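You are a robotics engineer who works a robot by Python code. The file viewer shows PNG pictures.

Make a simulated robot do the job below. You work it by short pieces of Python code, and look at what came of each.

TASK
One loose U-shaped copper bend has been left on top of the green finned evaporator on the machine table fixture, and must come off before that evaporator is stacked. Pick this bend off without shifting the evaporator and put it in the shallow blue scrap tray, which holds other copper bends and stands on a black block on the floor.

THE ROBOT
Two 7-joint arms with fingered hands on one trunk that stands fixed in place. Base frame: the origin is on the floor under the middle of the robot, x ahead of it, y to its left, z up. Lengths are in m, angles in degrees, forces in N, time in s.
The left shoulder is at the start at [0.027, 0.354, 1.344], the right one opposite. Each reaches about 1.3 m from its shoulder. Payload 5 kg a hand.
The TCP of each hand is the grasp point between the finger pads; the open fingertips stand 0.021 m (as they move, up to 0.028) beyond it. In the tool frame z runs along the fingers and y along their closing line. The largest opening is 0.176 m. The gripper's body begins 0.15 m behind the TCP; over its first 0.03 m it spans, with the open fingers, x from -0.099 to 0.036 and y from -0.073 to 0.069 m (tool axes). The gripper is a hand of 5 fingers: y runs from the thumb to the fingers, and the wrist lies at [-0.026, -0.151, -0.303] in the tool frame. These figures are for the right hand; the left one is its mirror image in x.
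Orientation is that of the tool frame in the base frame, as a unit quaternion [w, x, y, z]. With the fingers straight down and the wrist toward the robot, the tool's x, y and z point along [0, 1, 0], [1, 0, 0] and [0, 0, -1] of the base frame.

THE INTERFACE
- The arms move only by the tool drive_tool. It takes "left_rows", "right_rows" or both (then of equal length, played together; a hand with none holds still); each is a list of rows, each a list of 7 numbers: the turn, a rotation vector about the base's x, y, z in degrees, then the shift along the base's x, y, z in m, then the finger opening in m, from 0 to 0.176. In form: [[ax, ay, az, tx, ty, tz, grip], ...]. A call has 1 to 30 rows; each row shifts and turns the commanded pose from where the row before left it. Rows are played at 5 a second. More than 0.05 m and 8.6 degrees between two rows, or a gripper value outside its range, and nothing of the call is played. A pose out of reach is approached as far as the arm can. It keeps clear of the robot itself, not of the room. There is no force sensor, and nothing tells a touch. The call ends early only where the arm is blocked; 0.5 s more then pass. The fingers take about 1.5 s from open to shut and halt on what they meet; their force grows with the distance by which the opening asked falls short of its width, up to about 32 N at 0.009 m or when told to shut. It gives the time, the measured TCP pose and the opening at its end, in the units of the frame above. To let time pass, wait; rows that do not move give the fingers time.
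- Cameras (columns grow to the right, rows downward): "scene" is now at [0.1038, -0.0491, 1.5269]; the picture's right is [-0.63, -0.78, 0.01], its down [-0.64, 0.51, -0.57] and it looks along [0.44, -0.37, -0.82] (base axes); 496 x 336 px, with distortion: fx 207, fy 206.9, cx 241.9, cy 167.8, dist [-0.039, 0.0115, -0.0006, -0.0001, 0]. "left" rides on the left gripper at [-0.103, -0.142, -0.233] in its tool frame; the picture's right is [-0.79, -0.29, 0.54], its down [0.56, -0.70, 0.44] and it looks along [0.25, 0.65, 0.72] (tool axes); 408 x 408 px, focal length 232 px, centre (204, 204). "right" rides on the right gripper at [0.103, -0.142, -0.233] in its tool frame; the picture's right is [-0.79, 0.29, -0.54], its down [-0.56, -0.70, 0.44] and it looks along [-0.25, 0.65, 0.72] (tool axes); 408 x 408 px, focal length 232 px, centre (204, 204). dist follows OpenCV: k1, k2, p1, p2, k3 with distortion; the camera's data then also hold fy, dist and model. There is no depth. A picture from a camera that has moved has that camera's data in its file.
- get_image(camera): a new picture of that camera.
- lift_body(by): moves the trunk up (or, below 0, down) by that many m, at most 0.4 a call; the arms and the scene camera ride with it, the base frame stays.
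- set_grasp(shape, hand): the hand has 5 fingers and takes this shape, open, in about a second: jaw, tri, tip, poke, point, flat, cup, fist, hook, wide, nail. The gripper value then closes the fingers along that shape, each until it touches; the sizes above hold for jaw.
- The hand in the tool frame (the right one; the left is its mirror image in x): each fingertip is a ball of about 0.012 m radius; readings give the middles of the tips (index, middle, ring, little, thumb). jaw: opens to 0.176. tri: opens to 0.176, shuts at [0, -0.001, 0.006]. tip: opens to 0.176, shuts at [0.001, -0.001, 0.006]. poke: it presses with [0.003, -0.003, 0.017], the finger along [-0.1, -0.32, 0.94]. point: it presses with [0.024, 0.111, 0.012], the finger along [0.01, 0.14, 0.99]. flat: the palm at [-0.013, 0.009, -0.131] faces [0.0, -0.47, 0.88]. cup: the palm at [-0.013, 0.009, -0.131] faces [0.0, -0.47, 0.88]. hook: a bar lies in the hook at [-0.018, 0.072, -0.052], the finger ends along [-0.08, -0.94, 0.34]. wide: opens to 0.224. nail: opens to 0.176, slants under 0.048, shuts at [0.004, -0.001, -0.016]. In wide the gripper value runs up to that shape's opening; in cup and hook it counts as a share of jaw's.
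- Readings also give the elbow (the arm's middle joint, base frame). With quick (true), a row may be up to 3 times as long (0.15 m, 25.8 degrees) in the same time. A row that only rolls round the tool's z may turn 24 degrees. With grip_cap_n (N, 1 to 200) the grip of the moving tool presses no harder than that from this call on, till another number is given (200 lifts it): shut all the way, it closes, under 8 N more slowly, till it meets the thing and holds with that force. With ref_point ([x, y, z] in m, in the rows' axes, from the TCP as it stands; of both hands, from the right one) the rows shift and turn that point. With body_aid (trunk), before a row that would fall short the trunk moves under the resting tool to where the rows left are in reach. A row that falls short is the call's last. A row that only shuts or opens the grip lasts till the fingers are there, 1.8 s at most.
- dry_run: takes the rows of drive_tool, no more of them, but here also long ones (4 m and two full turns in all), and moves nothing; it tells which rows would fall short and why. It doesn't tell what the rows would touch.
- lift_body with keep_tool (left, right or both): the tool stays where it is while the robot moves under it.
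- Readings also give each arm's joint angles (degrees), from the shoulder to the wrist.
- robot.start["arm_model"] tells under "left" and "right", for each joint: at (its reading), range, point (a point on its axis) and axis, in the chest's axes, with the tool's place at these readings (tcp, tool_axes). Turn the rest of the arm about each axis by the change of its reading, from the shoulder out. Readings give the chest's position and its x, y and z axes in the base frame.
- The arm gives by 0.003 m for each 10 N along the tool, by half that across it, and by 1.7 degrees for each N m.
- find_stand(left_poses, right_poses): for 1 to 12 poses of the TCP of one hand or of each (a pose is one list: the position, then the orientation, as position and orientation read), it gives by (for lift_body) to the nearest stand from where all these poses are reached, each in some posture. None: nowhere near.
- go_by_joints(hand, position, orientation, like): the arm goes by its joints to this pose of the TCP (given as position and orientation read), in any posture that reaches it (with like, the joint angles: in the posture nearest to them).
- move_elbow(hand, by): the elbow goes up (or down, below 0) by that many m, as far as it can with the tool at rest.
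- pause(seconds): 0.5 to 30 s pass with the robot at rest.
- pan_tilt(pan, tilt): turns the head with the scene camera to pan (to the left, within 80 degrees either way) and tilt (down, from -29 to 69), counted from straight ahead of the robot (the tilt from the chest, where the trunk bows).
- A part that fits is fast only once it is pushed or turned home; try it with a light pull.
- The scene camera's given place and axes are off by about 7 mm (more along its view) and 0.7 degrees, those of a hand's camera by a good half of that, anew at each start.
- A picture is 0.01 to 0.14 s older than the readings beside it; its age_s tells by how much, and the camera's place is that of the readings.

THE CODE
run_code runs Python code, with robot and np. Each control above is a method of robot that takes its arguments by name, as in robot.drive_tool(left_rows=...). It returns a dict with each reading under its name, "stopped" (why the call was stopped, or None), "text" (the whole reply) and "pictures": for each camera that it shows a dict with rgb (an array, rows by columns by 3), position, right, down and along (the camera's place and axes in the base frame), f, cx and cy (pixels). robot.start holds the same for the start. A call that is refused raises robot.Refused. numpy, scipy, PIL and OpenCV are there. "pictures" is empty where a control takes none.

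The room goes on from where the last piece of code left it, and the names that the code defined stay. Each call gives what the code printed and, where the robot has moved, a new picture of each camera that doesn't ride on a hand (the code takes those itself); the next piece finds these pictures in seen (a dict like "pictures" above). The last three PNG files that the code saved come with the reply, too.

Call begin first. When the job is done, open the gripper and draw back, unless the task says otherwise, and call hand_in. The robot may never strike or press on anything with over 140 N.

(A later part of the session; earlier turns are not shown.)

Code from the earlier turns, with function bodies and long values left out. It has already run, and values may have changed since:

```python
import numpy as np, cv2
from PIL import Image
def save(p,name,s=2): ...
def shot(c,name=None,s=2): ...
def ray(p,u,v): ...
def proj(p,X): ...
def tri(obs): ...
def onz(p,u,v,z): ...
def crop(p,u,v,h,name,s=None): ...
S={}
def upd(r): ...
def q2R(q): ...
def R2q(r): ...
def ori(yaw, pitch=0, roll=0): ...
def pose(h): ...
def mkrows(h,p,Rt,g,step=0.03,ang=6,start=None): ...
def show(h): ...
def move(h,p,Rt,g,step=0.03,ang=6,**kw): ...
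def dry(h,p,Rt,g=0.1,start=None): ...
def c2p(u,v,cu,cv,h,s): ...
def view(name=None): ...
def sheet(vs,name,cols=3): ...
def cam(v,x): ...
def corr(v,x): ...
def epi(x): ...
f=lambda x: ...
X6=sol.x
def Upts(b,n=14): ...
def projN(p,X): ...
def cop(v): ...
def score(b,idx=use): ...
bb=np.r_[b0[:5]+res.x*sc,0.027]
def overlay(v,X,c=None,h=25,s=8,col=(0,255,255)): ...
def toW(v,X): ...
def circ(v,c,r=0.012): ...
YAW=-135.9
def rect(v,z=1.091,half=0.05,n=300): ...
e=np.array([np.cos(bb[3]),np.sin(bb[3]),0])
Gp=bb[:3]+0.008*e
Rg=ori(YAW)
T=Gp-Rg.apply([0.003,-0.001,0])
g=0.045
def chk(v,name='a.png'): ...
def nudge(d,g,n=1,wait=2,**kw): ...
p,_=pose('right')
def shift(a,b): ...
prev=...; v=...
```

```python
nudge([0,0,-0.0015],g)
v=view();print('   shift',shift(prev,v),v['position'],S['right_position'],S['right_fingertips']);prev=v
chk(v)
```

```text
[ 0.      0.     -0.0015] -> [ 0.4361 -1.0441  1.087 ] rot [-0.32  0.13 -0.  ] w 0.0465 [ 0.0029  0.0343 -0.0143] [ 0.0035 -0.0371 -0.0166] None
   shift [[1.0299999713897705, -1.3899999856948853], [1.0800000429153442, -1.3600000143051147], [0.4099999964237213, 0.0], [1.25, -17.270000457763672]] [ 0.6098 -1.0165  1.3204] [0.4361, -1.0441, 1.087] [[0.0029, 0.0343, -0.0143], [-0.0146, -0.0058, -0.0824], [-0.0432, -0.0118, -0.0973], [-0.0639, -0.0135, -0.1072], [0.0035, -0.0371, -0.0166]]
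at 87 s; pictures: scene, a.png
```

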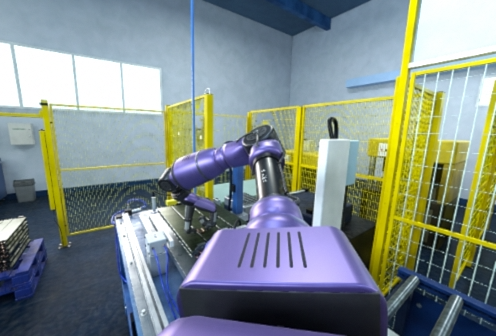

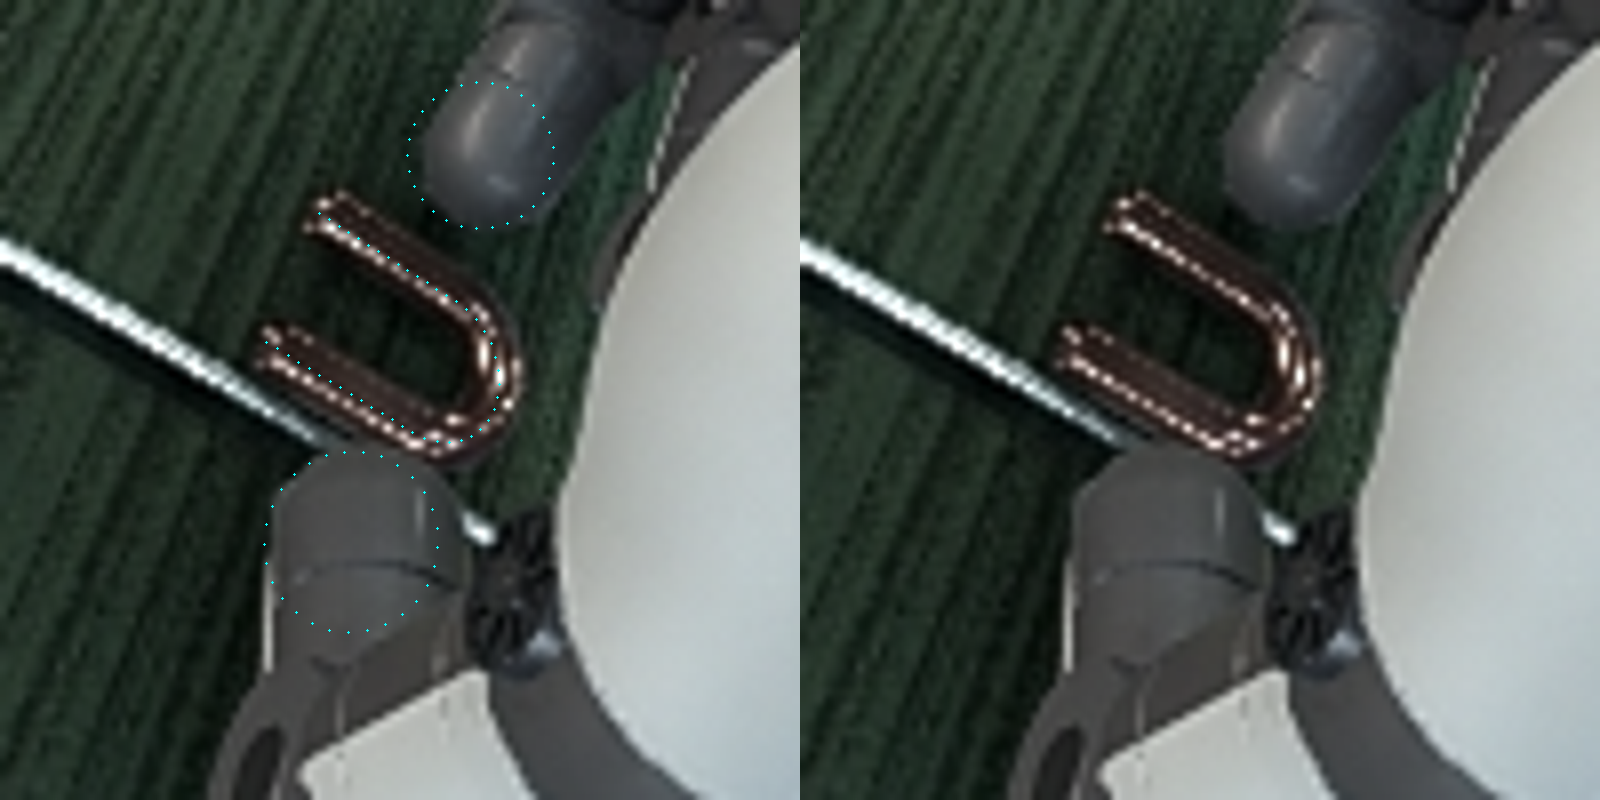

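```python
def shift(a,b):
    ga=cv2.cvtColor(a['rgb'],cv2.COLOR_RGB2GRAY);gb=cv2.cvtColor(b['rgb'],cv2.COLOR_RGB2GRAY)
    p0=np.array([[190,232],[183,249],[210,218],[195,265]],np.float32).reshape(-1,1,2)
    p1,st,_=cv2.calcOpticalFlowPyrLK(ga,gb,p0,None,winSize=(13,13),maxLevel=0)
    return np.round((p1-p0).reshape(-1,2).astype(float),2).tolist()
for k in range(2):
    nudge([0,0,-0.0015],g)
    v=view();print('   shift',shift(prev,v),v['position'],S['right_position'],S['right_fingertips'][0],S['right_fingertips'][4]);prev=v
chk(v)
```

```text
[ 0.      0.     -0.0015] -> [ 0.4351 -1.0442  1.0856] rot [-0.36  0.03 -0.  ] w 0.0466 [ 0.0025  0.0346 -0.0159] [ 0.0035 -0.0371 -0.0166] None
   shift [[0.17, 0.77], [-0.29, 0.61], [0.4, 0.32], [-0.24, 0.9]] [ 0.6095 -1.0173  1.3203] [0.4351, -1.0442, 1.0855] [0.0025, 0.0346, -0.0159] [0.0035, -0.0371, -0.0166]
[ 0.      0.     -0.0015] -> [ 0.4367 -1.0445  1.0846] rot [-0.53  0.22 -0.15] w 0.0472 [ 0.0025  0.0346 -0.0159] [ 0.0035 -0.0371 -0.0166] None
   shift [[0.07, 0.36], [0.43, 0.57], [-0.06, 0.06], [-0.05, 0.19]] [ 0.6108 -1.0168  1.3195] [0.4344, -1.045, 1.0864] [0.0023, 0.035, -0.0144] [0.0035, -0.0371, -0.0166]
at 90 s; pictures: scene, a.png
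```

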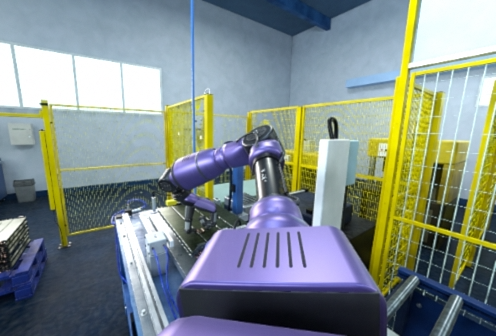

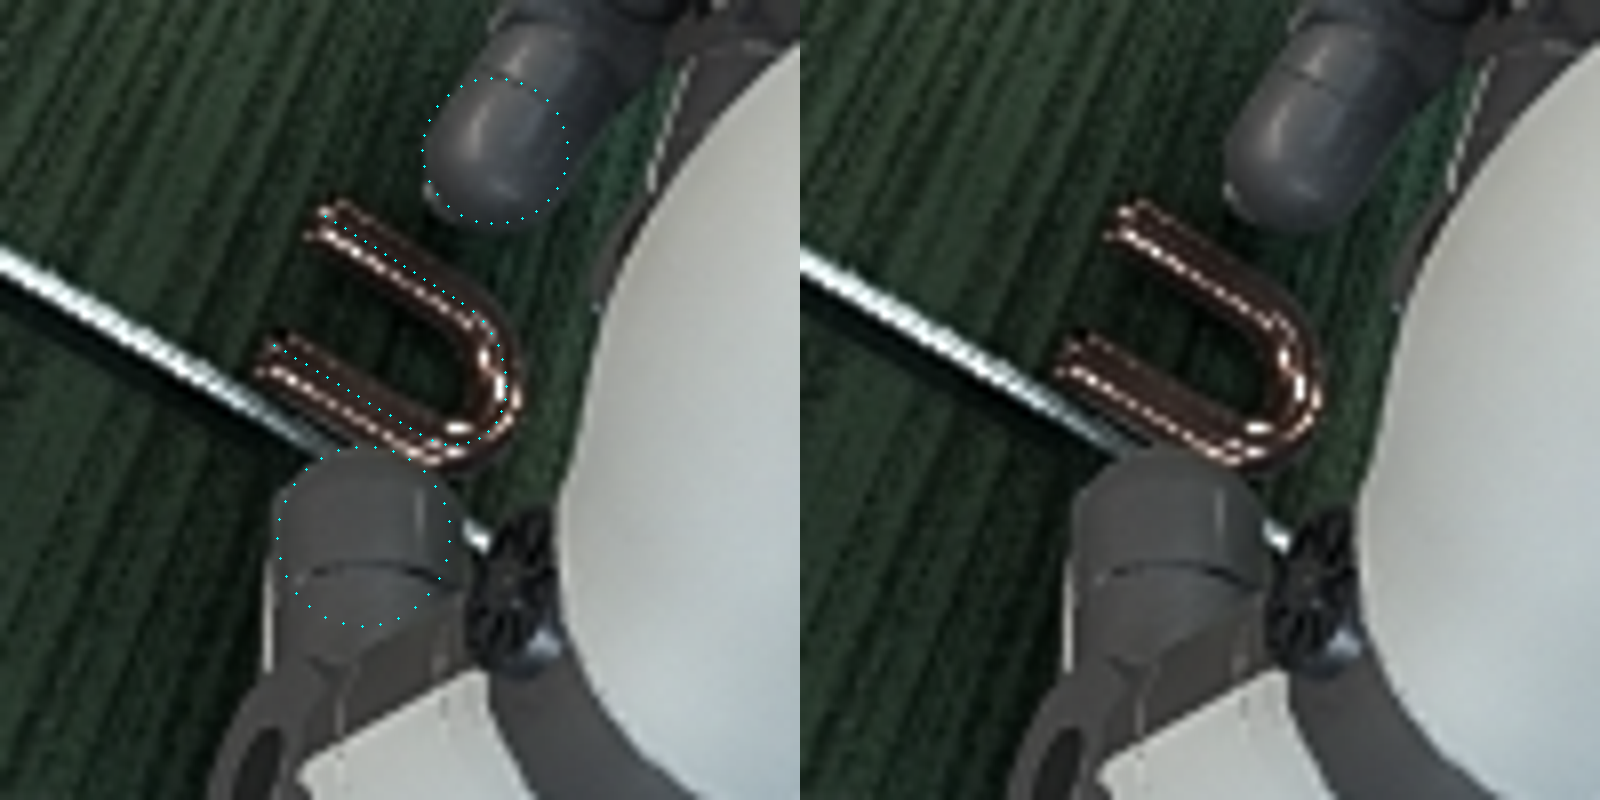

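```python
r=upd(robot.drive_tool(right_rows=[[0,0,0,0,0,0.0005,g],[0,0,0,0,0,0,0.0],[0,0,0,0,0,0,0.0],[0,0,0,0,0,0,0.0]],grip_cap_n=5))
show('right');print(S['right_fingertips'])
v=view();show('right');print(S['right_fingertips']);chk(v)
```

```text
right [0.4349, -1.0442, 1.0852] [0.003, 0.921, -0.391, 0.001] w 0.0283 J [-5.4, 117.1, -18.9, 87.9, 90.6, -89.9, 131.2] elb [0.0879, -0.8044, 1.5542] chest [0.0265, -0.0017, 1.3451] stopped None t 92.1
[[0.0036, 0.0255, -0.0152], [-0.0146, -0.0057, -0.0982], [-0.043, -0.0112, -0.1113], [-0.0641, -0.0112, -0.1202], [0.003, -0.0288, -0.0167]]
right [0.4349, -1.0442, 1.0852] [0.003, 0.921, -0.391, 0.001] w 0.0279 J [-5.3, 117.1, -18.9, 87.9, 90.6, -89.9, 131.2] elb [0.0879, -0.8044, 1.5542] chest [0.0264, -0.0016, 1.3451] stopped None t 92.9
[[0.0036, 0.0255, -0.0152], [-0.0153, -0.0053, -0.1], [-0.0428, -0.0073, -0.112], [-0.0639, -0.0108, -0.1212], [0.003, -0.0288, -0.0167]]
at 93 s; pictures: scene, a.png
```

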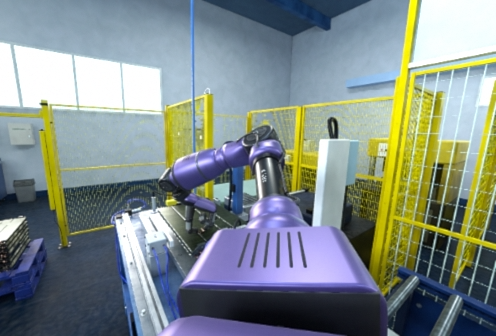

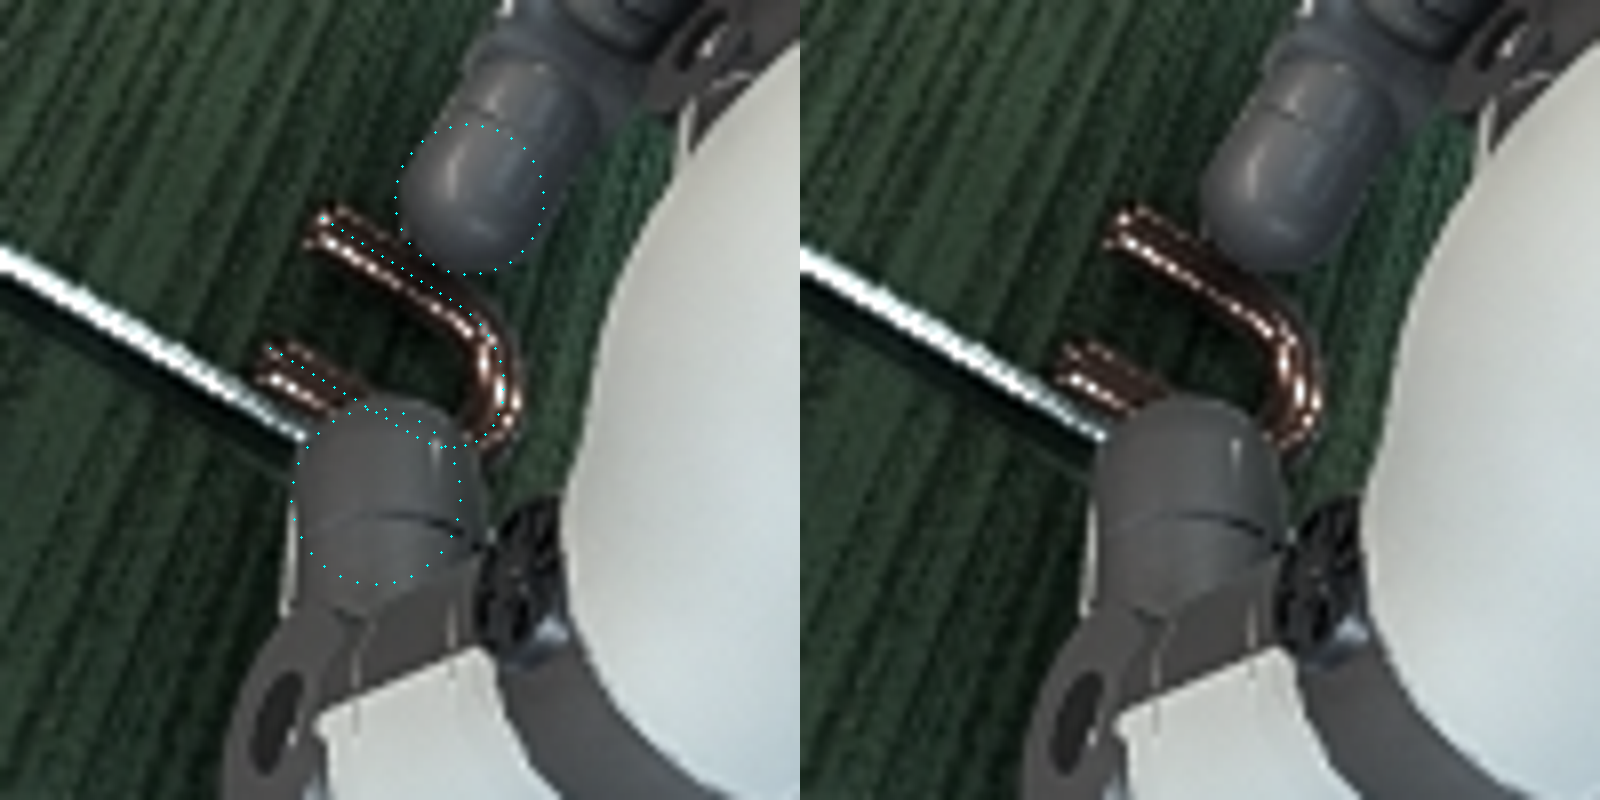

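```python
held0=v
nudge([0,0,0.02],0.0,4)
v=view();show('right');print(S['right_fingertips']);chk(v)
```

```text
[0.   0.   0.02] -> [ 0.4349 -1.0451  1.1025] rot [-0.26 -0.02 -0.11] w 0.0269 [ 0.0036  0.0245 -0.0147] [ 0.0035 -0.0282 -0.0167] None
right [0.4348, -1.045, 1.1026] [0.002, 0.921, -0.391, 0.001] w 0.0269 J [-4.0, 117.8, -19.1, 87.8, 91.0, -90.9, 130.2] elb [0.0822, -0.8006, 1.5626] chest [0.0266, -0.0019, 1.3451] stopped None t 94.9
[[0.0036, 0.0245, -0.0147], [-0.0153, -0.0053, -0.1], [-0.0428, -0.0073, -0.112], [-0.0639, -0.0108, -0.1212], [0.0035, -0.0282, -0.0167]]
at 95 s; pictures: scene, a.png
```

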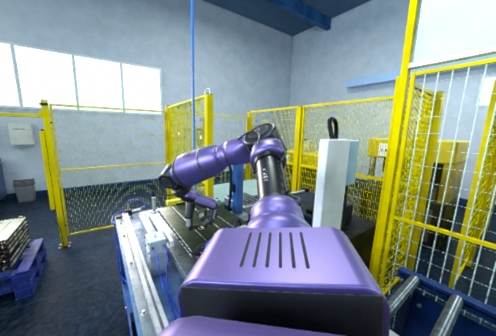

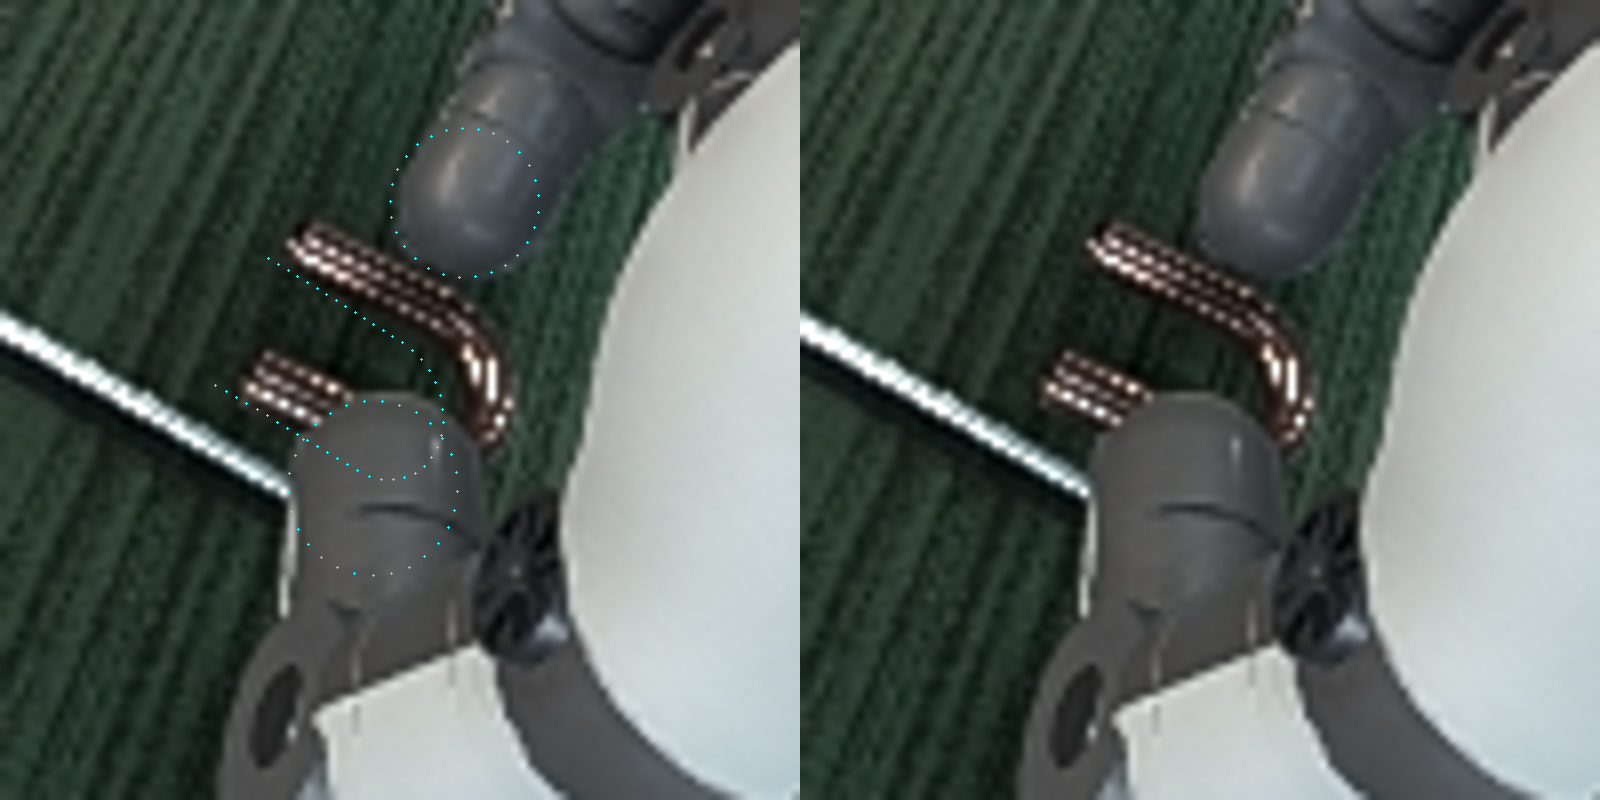

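```python
h1=v
def hc(v,s=8): return {'rgb':np.array(Image.fromarray(v['rgb']).crop((170,205,230,285)).resize((60*s,80*s),Image.BICUBIC))}
upd(robot.pause(seconds=6));h2=view();print(S['right_width'],S['right_fingertips'][0],S['right_fingertips'][4])
nudge([0,0,0.008],0.0,1,0);nudge([0,0,-0.008],0.0,1,2)
upd(robot.pause(seconds=6));h3=view();print(S['right_width'],S['right_fingertips'][0],S['right_fingertips'][4])
sheet([hc(h1),hc(h2),hc(h3)],'a.png')
```

```text
0.0269 [0.0036, 0.0245, -0.0147] [0.0035, -0.0282, -0.0167]
[0.    0.    0.008] -> [ 0.4347 -1.0453  1.1113] rot [-0.26 -0.02 -0.11] w 0.0269 [ 0.0036  0.0245 -0.0147] [ 0.0035 -0.0282 -0.0167] None
[ 0.     0.    -0.008] -> [ 0.4348 -1.0458  1.1038] rot [-0.26 -0.02 -0.11] w 0.0269 [ 0.0036  0.0245 -0.0147] [ 0.0035 -0.0282 -0.0167] None
0.0269 [0.0036, 0.0245, -0.0147] [0.0035, -0.0282, -0.0167]
at 110 s; pictures: scene, a.png
```

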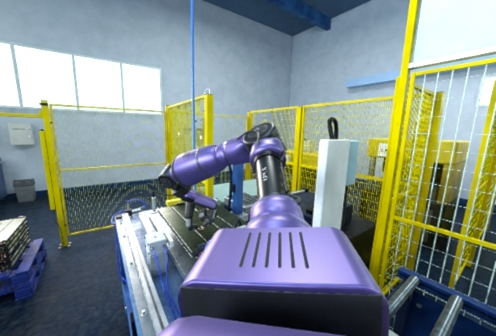

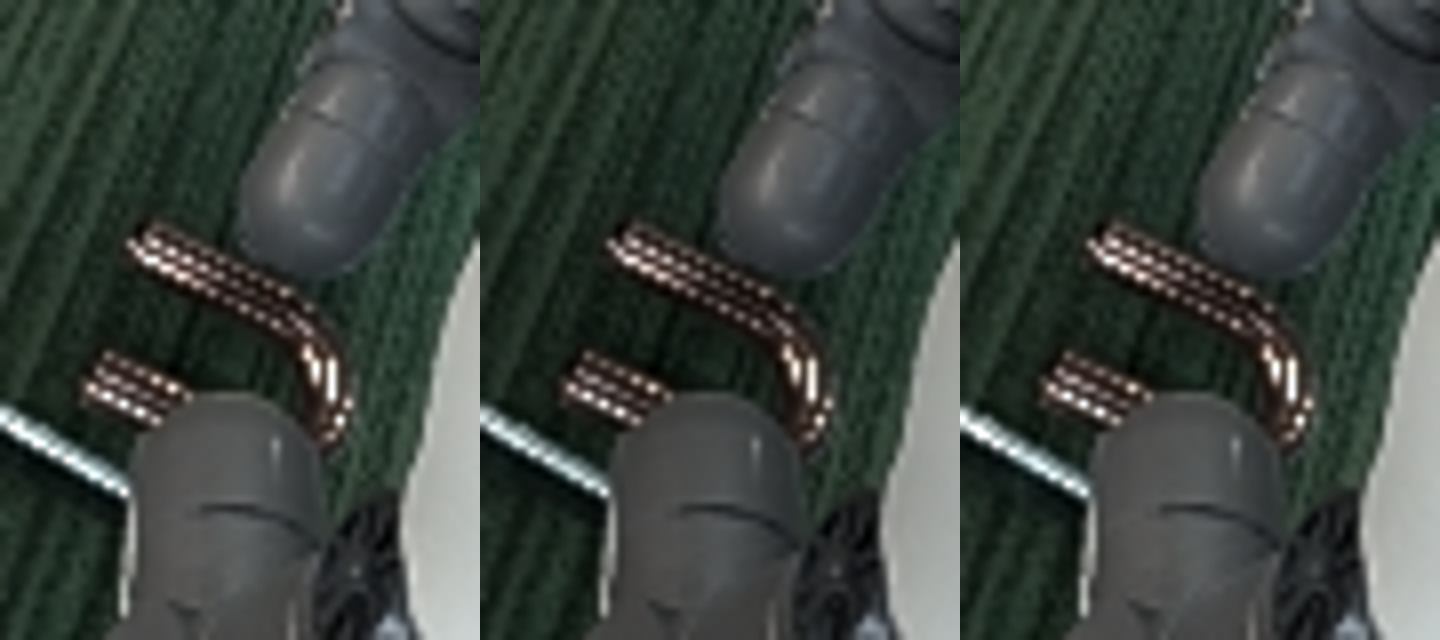

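```python
nudge([0,0,0.064],0.0,8)
LV=[]
def lview(name=None):
    upd(robot.pause(seconds=0.6))
    p=robot.get_image(camera='left')['pictures']['left'];LV.append(p)
    if name: save(p,name)
    return p
dry('left',[0.6,0.2,1.2],ori(30));
move('left',[0.6,0.2,1.2],ori(30),0.176)
lview('a.png');show('right')
```

```text
[0.    0.    0.064] -> [ 0.4372 -1.0441  1.1711] rot [-0.32  0.13 -0.11] w 0.0075 [ 0.0048  0.0151 -0.0134] [ 0.0038 -0.0183 -0.0168] None
every row is in reach
left fingertips at the last pose, as now bent (base frame): [[0.69, 0.239, 1.196], [0.675, 0.265, 1.194], [0.662, 0.291, 1.201], [0.646, 0.313, 1.233], [0.511, 0.148, 1.197]]
left [0.5992, 0.1986, 1.2007] [-0.001, 0.499, 0.867, 0.0] w 0.1755 J [121.7, 34.3, -97.8, 128.1, 82.7, -101.6, 119.4] elb [0.4073, 0.6038, 1.5516] chest [0.0278, -0.0004, 1.3425] stopped None t 115.8
right [0.4373, -1.0439, 1.1712] [0.002, 0.921, -0.391, 0.001] w 0.0 J [-1.6, 121.3, -18.0, 86.0, 93.6, -94.4, 126.3] elb [0.0768, -0.7901, 1.5897] chest [0.028, -0.0003, 1.3425] stopped None t 116.4
at 116 s; pictures: scene, a.png
```

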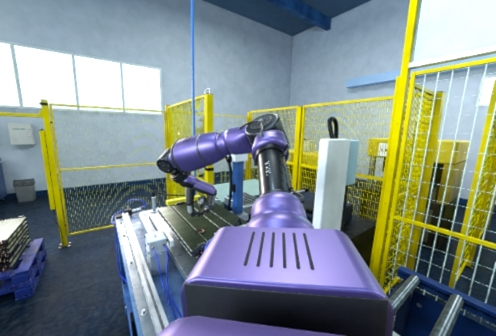

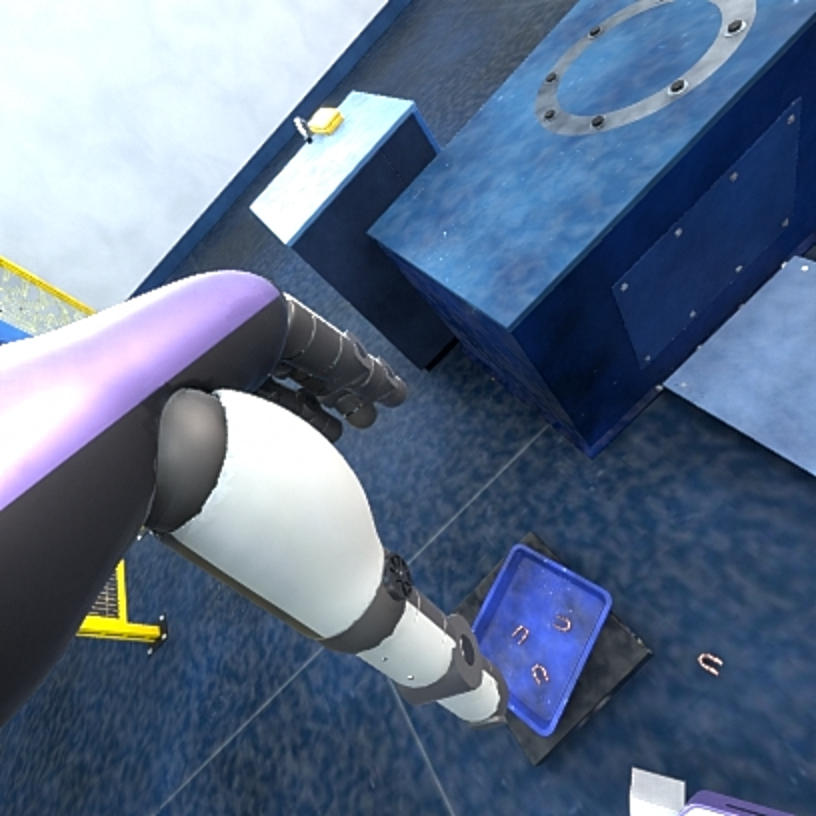

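```python
v=view('a.png');chk(v,'b.png');print(S['right_fingertips'])
```

```text
[[0.0063, 0.0089, -0.0154], [-0.0146, -0.0058, -0.0999], [-0.0437, -0.0097, -0.1115], [-0.0638, -0.0107, -0.1217], [0.0034, -0.0131, -0.0172]]
at 117 s; pictures: scene, a.png, b.png
```

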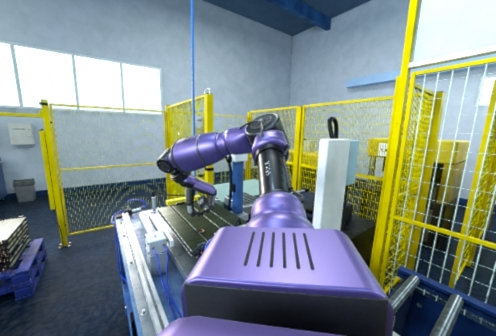

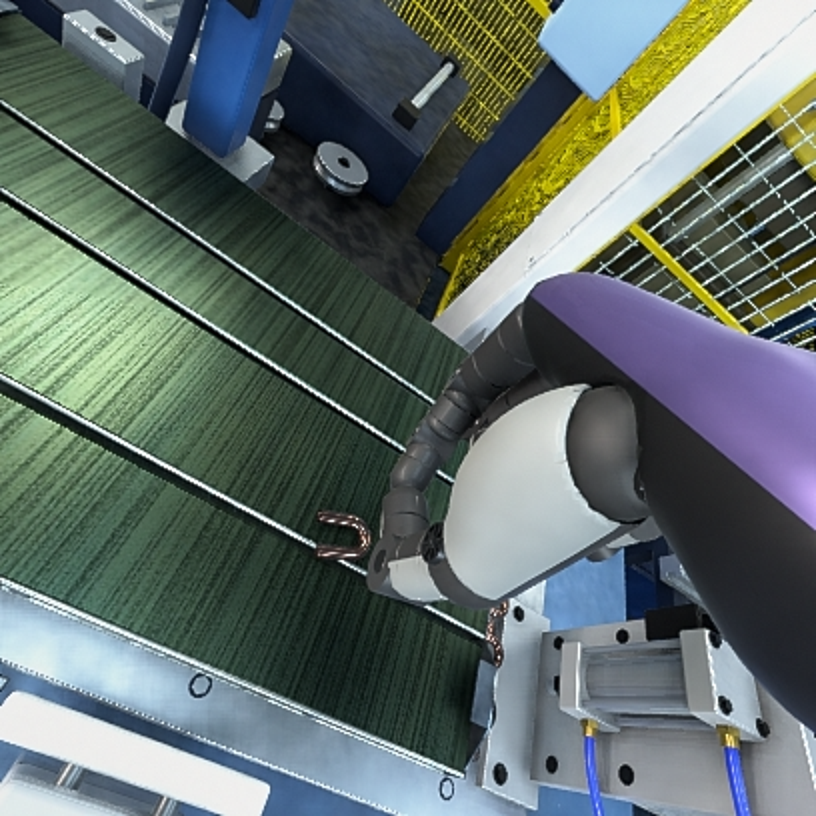

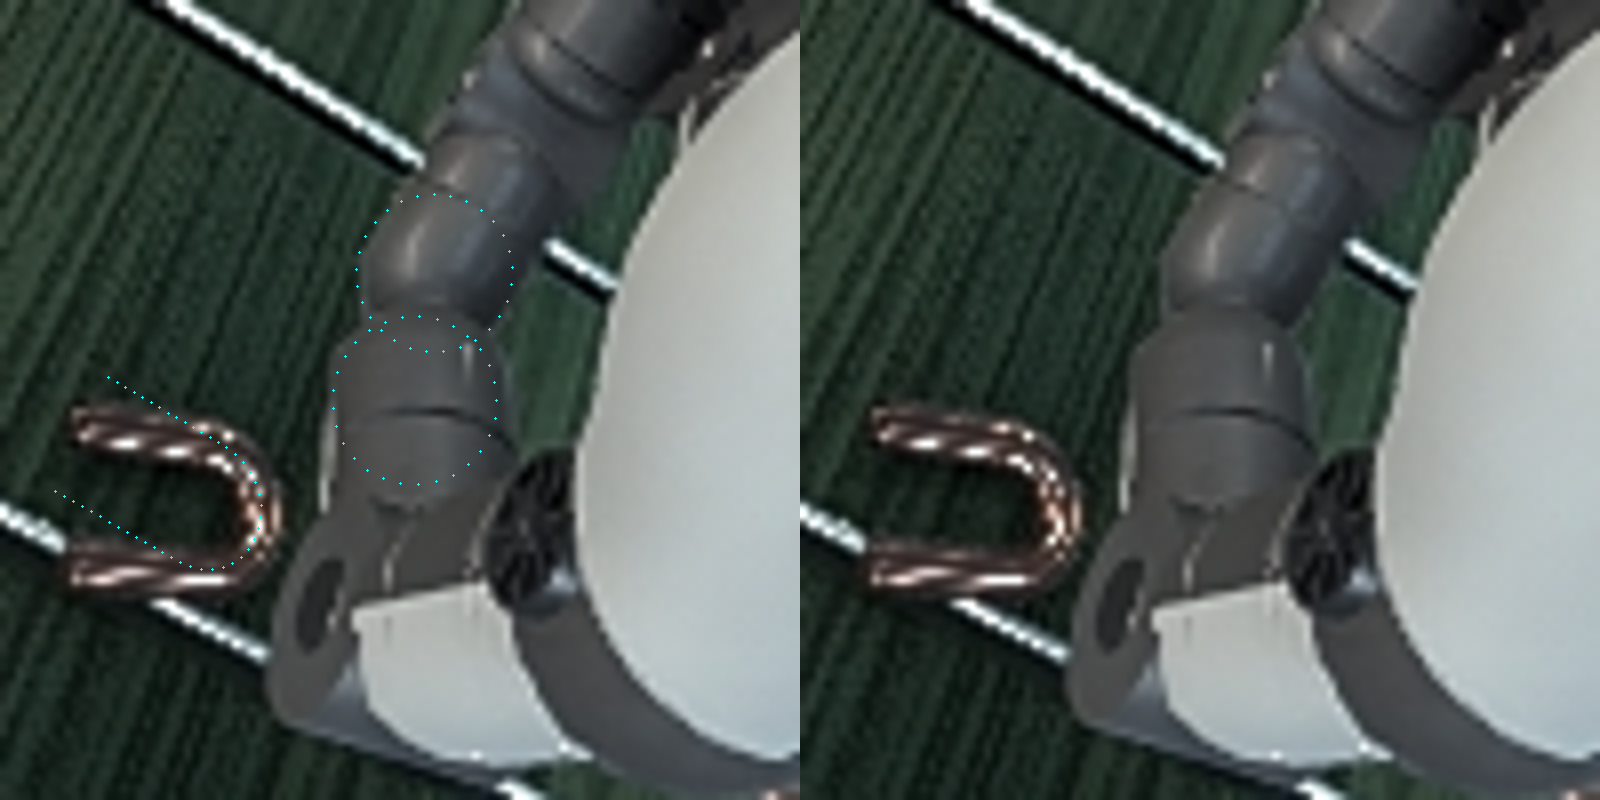

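```python
upd(robot.set_grasp(shape='nail',hand='left'))
for p,Rt in (([0.34,0.03,1.5],ori(-80)),([0.34,0.03,1.45],ori(-90)),([0.36,0.05,1.45],ori(-90,30))):
    dry('left',p,Rt)
```

```text
every row is in reach
left fingertips at the last pose, as now bent (base frame): [[0.355, -0.067, 1.495], [0.355, 0.04, 1.58], [0.38, 0.051, 1.593], [0.401, 0.058, 1.601], [0.323, 0.13, 1.495]]
every row is in reach
left fingertips at the last pose, as now bent (base frame): [[0.338, -0.068, 1.446], [0.356, 0.037, 1.532], [0.383, 0.044, 1.545], [0.405, 0.047, 1.554], [0.34, 0.132, 1.447]]
every row is in reach
left fingertips at the last pose, as now bent (base frame): [[0.359, -0.038, 1.496], [0.376, 0.096, 1.518], [0.404, 0.108, 1.526], [0.425, 0.115, 1.532], [0.361, 0.135, 1.397]]
at 118 s; pictures: scene
```

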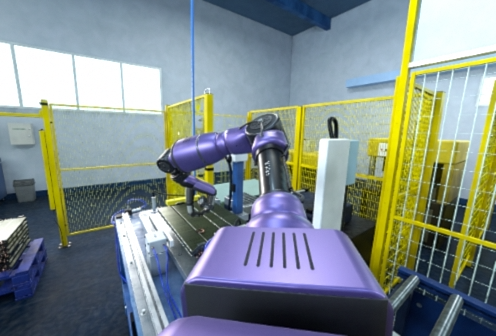

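```python
robot.pan_tilt(pan=0,tilt=5)
dry('left',[0.36,0.0,1.57],ori(-90))
move('left',[0.5,0.1,1.45],ori(-45),0.028)
move('left',[0.36,0.0,1.57],ori(-90),0.028)
upd(robot.pause(seconds=0.6))
p=shot('scene','a.png');print(p['position'],S['left_fingertips'])
u,vv=proj(p,S['left_position']);crop(p,u,vv-15,50,'b.png')
```

```text
every row is in reach
left fingertips at the last pose, as now bent (base frame): [[0.359, -0.099, 1.566], [0.376, 0.006, 1.654], [0.404, 0.012, 1.668], [0.425, 0.015, 1.679], [0.361, 0.102, 1.567]]
left [0.4999, 0.0995, 1.4479] [0.0, 0.926, 0.378, 0.003] w 0.0295 J [125.2, 40.2, -71.6, 117.4, 107.7, -82.2, 41.0] elb [0.36, 0.6488, 1.5753] chest [0.0255, -0.0005, 1.3423] stopped None t 125.2
left [0.3568, -0.0004, 1.5709] [-0.002, 1.0, 0.002, -0.006] w 0.0295 J [124.7, 23.8, -57.3, 102.0, 129.5, -85.2, 9.9] elb [0.4098, 0.5287, 1.6192] chest [0.0263, 0.0004, 1.3443] stopped None t 128.0
[ 0.1444 -0.0004  1.6078] [[-0.0044, 0.0273, -0.0137], [0.0149, -0.0067, -0.083], [0.043, -0.0131, -0.0979], [0.0636, -0.0143, -0.1085], [-0.0036, -0.0278, -0.0184]]
at 129 s; pictures: scene, a.png, b.png
```

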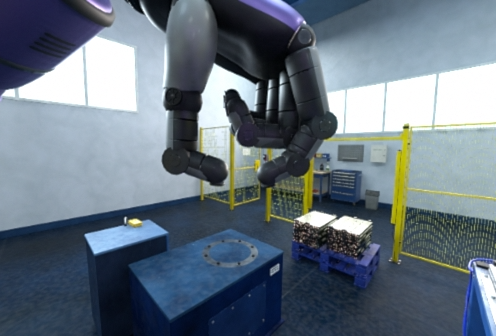

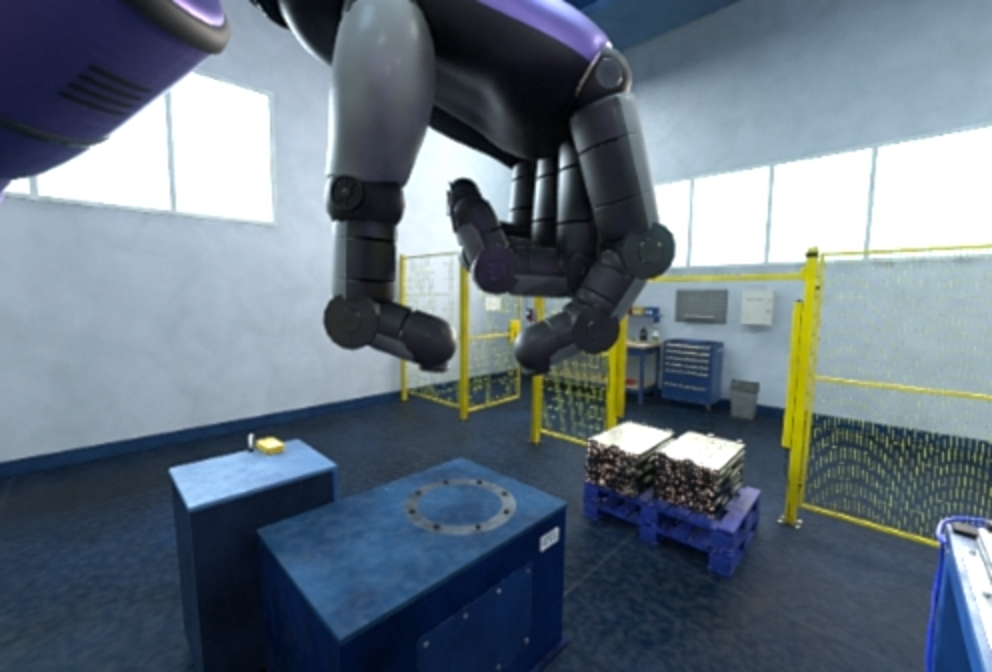

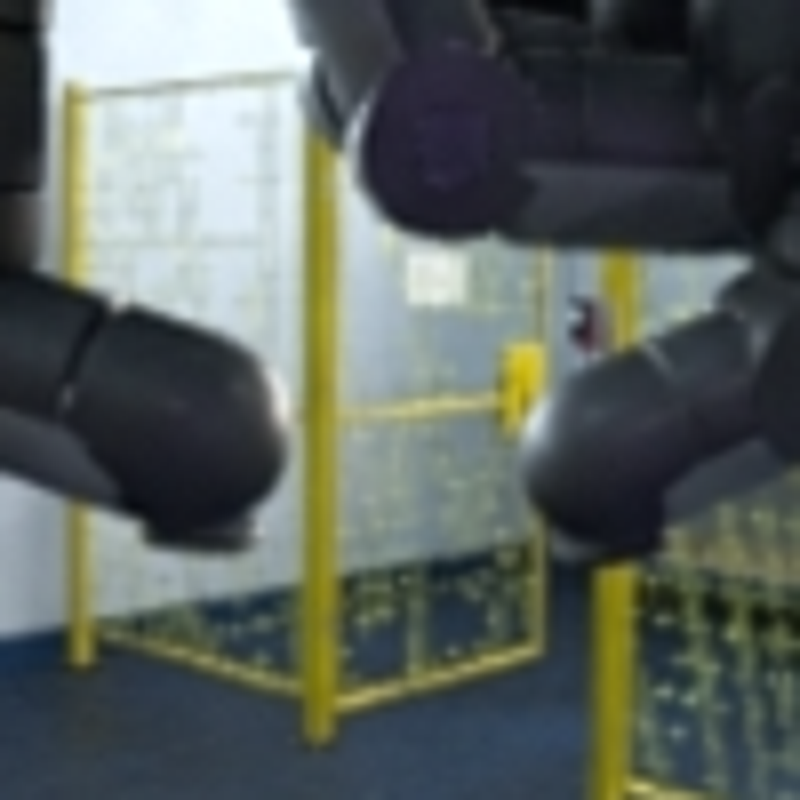

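```python
robot.pan_tilt(pan=35,tilt=0)
p=robot.get_image(camera='scene')['pictures']['scene'];print(p['position'],p['along'])
tgt=p['position']+0.125*np.array([np.cos(np.radians(35)),np.sin(np.radians(35)),0]);tgt[2]=p['position'][2]-0.004
r=dry('left',tgt,ori(-55))
if 'every row is in reach' in r['text']:
    move('left',tgt+0.05*np.array([np.cos(np.radians(35)),np.sin(np.radians(35)),0]),ori(-55),0.028,step=0.02)
    move('left',tgt,ori(-55),0.028,step=0.015)
    ims=[];NP=[]
    for gg in (0.044,0.027,0.006):
        upd(robot.drive_tool(left_rows=[[0,0,0,0,0,0,gg]]*3));upd(robot.pause(seconds=0.6))
        p=robot.get_image(camera='scene')['pictures']['scene'];NP.append((p,dict(S)));print(S['left_width'],S['left_fingertips'][0],S['left_fingertips'][4],np.linalg.norm(p['position']-S['left_position']))
        u,vv=np.round(proj(p,S['left_position'])).astype(int)
        im=Image.fromarray(p['rgb']).crop((u-90,vv-55,u+90,vv+15)).resize((1440,560),Image.BICUBIC)
        ims.append({'rgb':(255*(np.array(im)/255.)**0.6).astype(np.uint8)})
    sheet(ims,'a.png',1)
```

```text
[0.1249 0.056  1.6168] [ 0.8189  0.5738 -0.0122]
every row is in reach
left fingertips at the last pose, as now bent (base frame): [[0.242, 0.105, 1.628], [0.238, 0.144, 1.697], [0.258, 0.164, 1.711], [0.274, 0.178, 1.722], [0.212, 0.151, 1.631]]
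left [0.2711, 0.1593, 1.6138] [0.0, 0.953, 0.302, 0.0] w 0.0295 J [141.3, 42.3, -57.4, 112.4, 133.4, -94.2, 41.0] elb [0.2652, 0.6654, 1.6557] chest [0.0267, 0.0, 1.3448] stopped None t 133.2
left [0.2273, 0.1271, 1.6126] [-0.002, 0.954, 0.299, 0.001] w 0.0295 J [144.0, 38.8, -56.2, 113.4, 135.0, -92.5, 46.4] elb [0.2597, 0.6436, 1.6785] chest [0.0265, -0.0001, 1.3448] stopped None t 135.3
0.046 [-0.003, 0.0352, -0.014] [-0.0029, -0.0358, -0.0168] 0.12498083853135249
0.026 [-0.0046, 0.0257, -0.0153] [-0.0029, -0.0267, -0.0168] 0.12506294415213484
0.0069 [-0.005, 0.016, -0.0146] [-0.0028, -0.0164, -0.0163] 0.12506294415213484
at 141 s; pictures: scene, a.png
```

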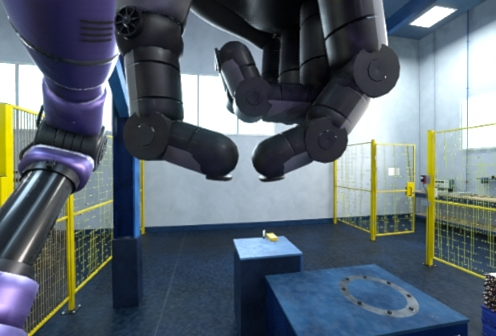

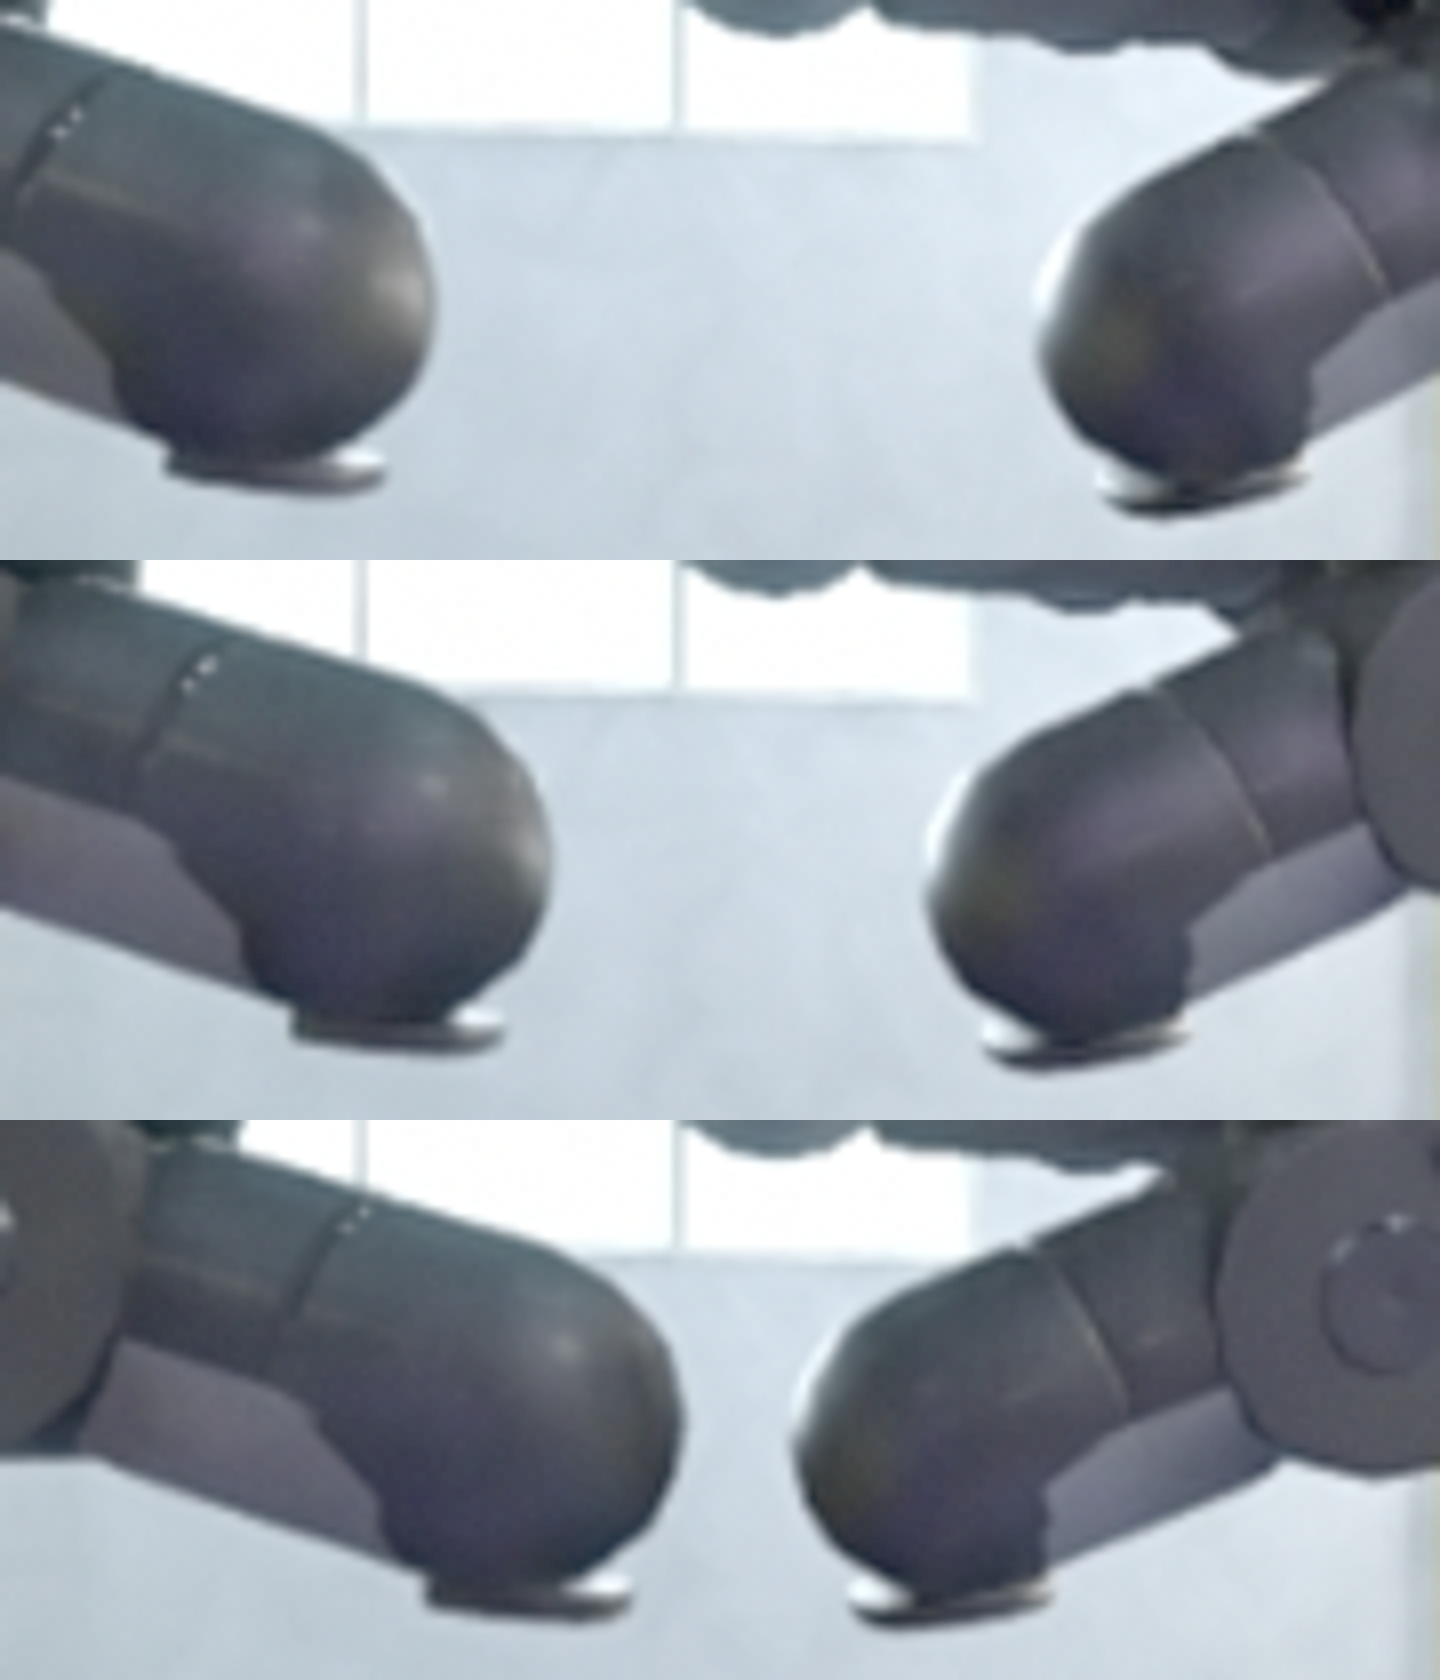

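```python
move('left',[0.36,0.2,1.55],ori(-45),0.006,step=0.02)
move('left',[0.55,0.2,1.25],ori(10),0.006)
dry('left',[0.5,0.3,1.0],ori(45,-20))
move('left',[0.5,0.3,1.0],ori(45,-20),0.006)
lview('a.png')
dry('left',[0.35,0.62,1.0],ori(45,-20))
move('left',[0.35,0.62,1.0],ori(45,-20),0.006)
lview('b.png')
```

```text
left [0.3589, 0.1997, 1.5508] [0.003, 0.924, 0.382, -0.002] w 0.0069 J [135.4, 49.1, -61.5, 118.1, 125.1, -93.4, 42.2] elb [0.2699, 0.7084, 1.5989] chest [0.0256, 0.0011, 1.3441] stopped None t 143.4
left [0.5511, 0.2017, 1.2478] [-0.004, 0.644, 0.765, 0.004] w 0.0069 J [125.4, 41.9, -91.9, 134.9, 85.1, -95.2, 100.6] elb [0.3591, 0.6622, 1.5575] chest [0.027, -0.0008, 1.3418] stopped None t 146.9
every row is in reach
left fingertips at the last pose, as now bent (base frame): [[0.518, 0.308, 1.01], [0.504, 0.324, 1.082], [0.484, 0.343, 1.096], [0.47, 0.36, 1.107], [0.495, 0.288, 1.022]]
left [0.4987, 0.2984, 1.0012] [-0.065, 0.373, 0.91, -0.167] w 0.0069 J [105.9, 54.3, -106.2, 138.1, 78.4, -90.8, 129.1] elb [0.3394, 0.7422, 1.417] chest [0.0249, 0.0009, 1.3468] stopped None t 149.4
left hand would fall short: row 4, 5 (row 4: joint 4 at its end (1 is at the shoulder); short by 0.011 m and 0.0 degrees; another posture of the arm reaches the last pose; with body_aid the robot looks for a place from which the rows are in reach)
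left fingertips at the last pose, as now bent (base frame): [[0.368, 0.629, 1.007], [0.355, 0.645, 1.079], [0.335, 0.665, 1.094], [0.321, 0.681, 1.105], [0.345, 0.609, 1.019]]
left [0.4317, 0.4496, 1.0018] [-0.066, 0.374, 0.911, -0.162] w 0.0069 J [109.0, 80.9, -108.0, 146.1, 74.2, -92.9, 110.2] elb [0.1385, 0.8424, 1.3644] chest [0.027, 0.0006, 1.343] stopped None t 152.5
at 153 s; pictures: scene, a.png, b.png
```

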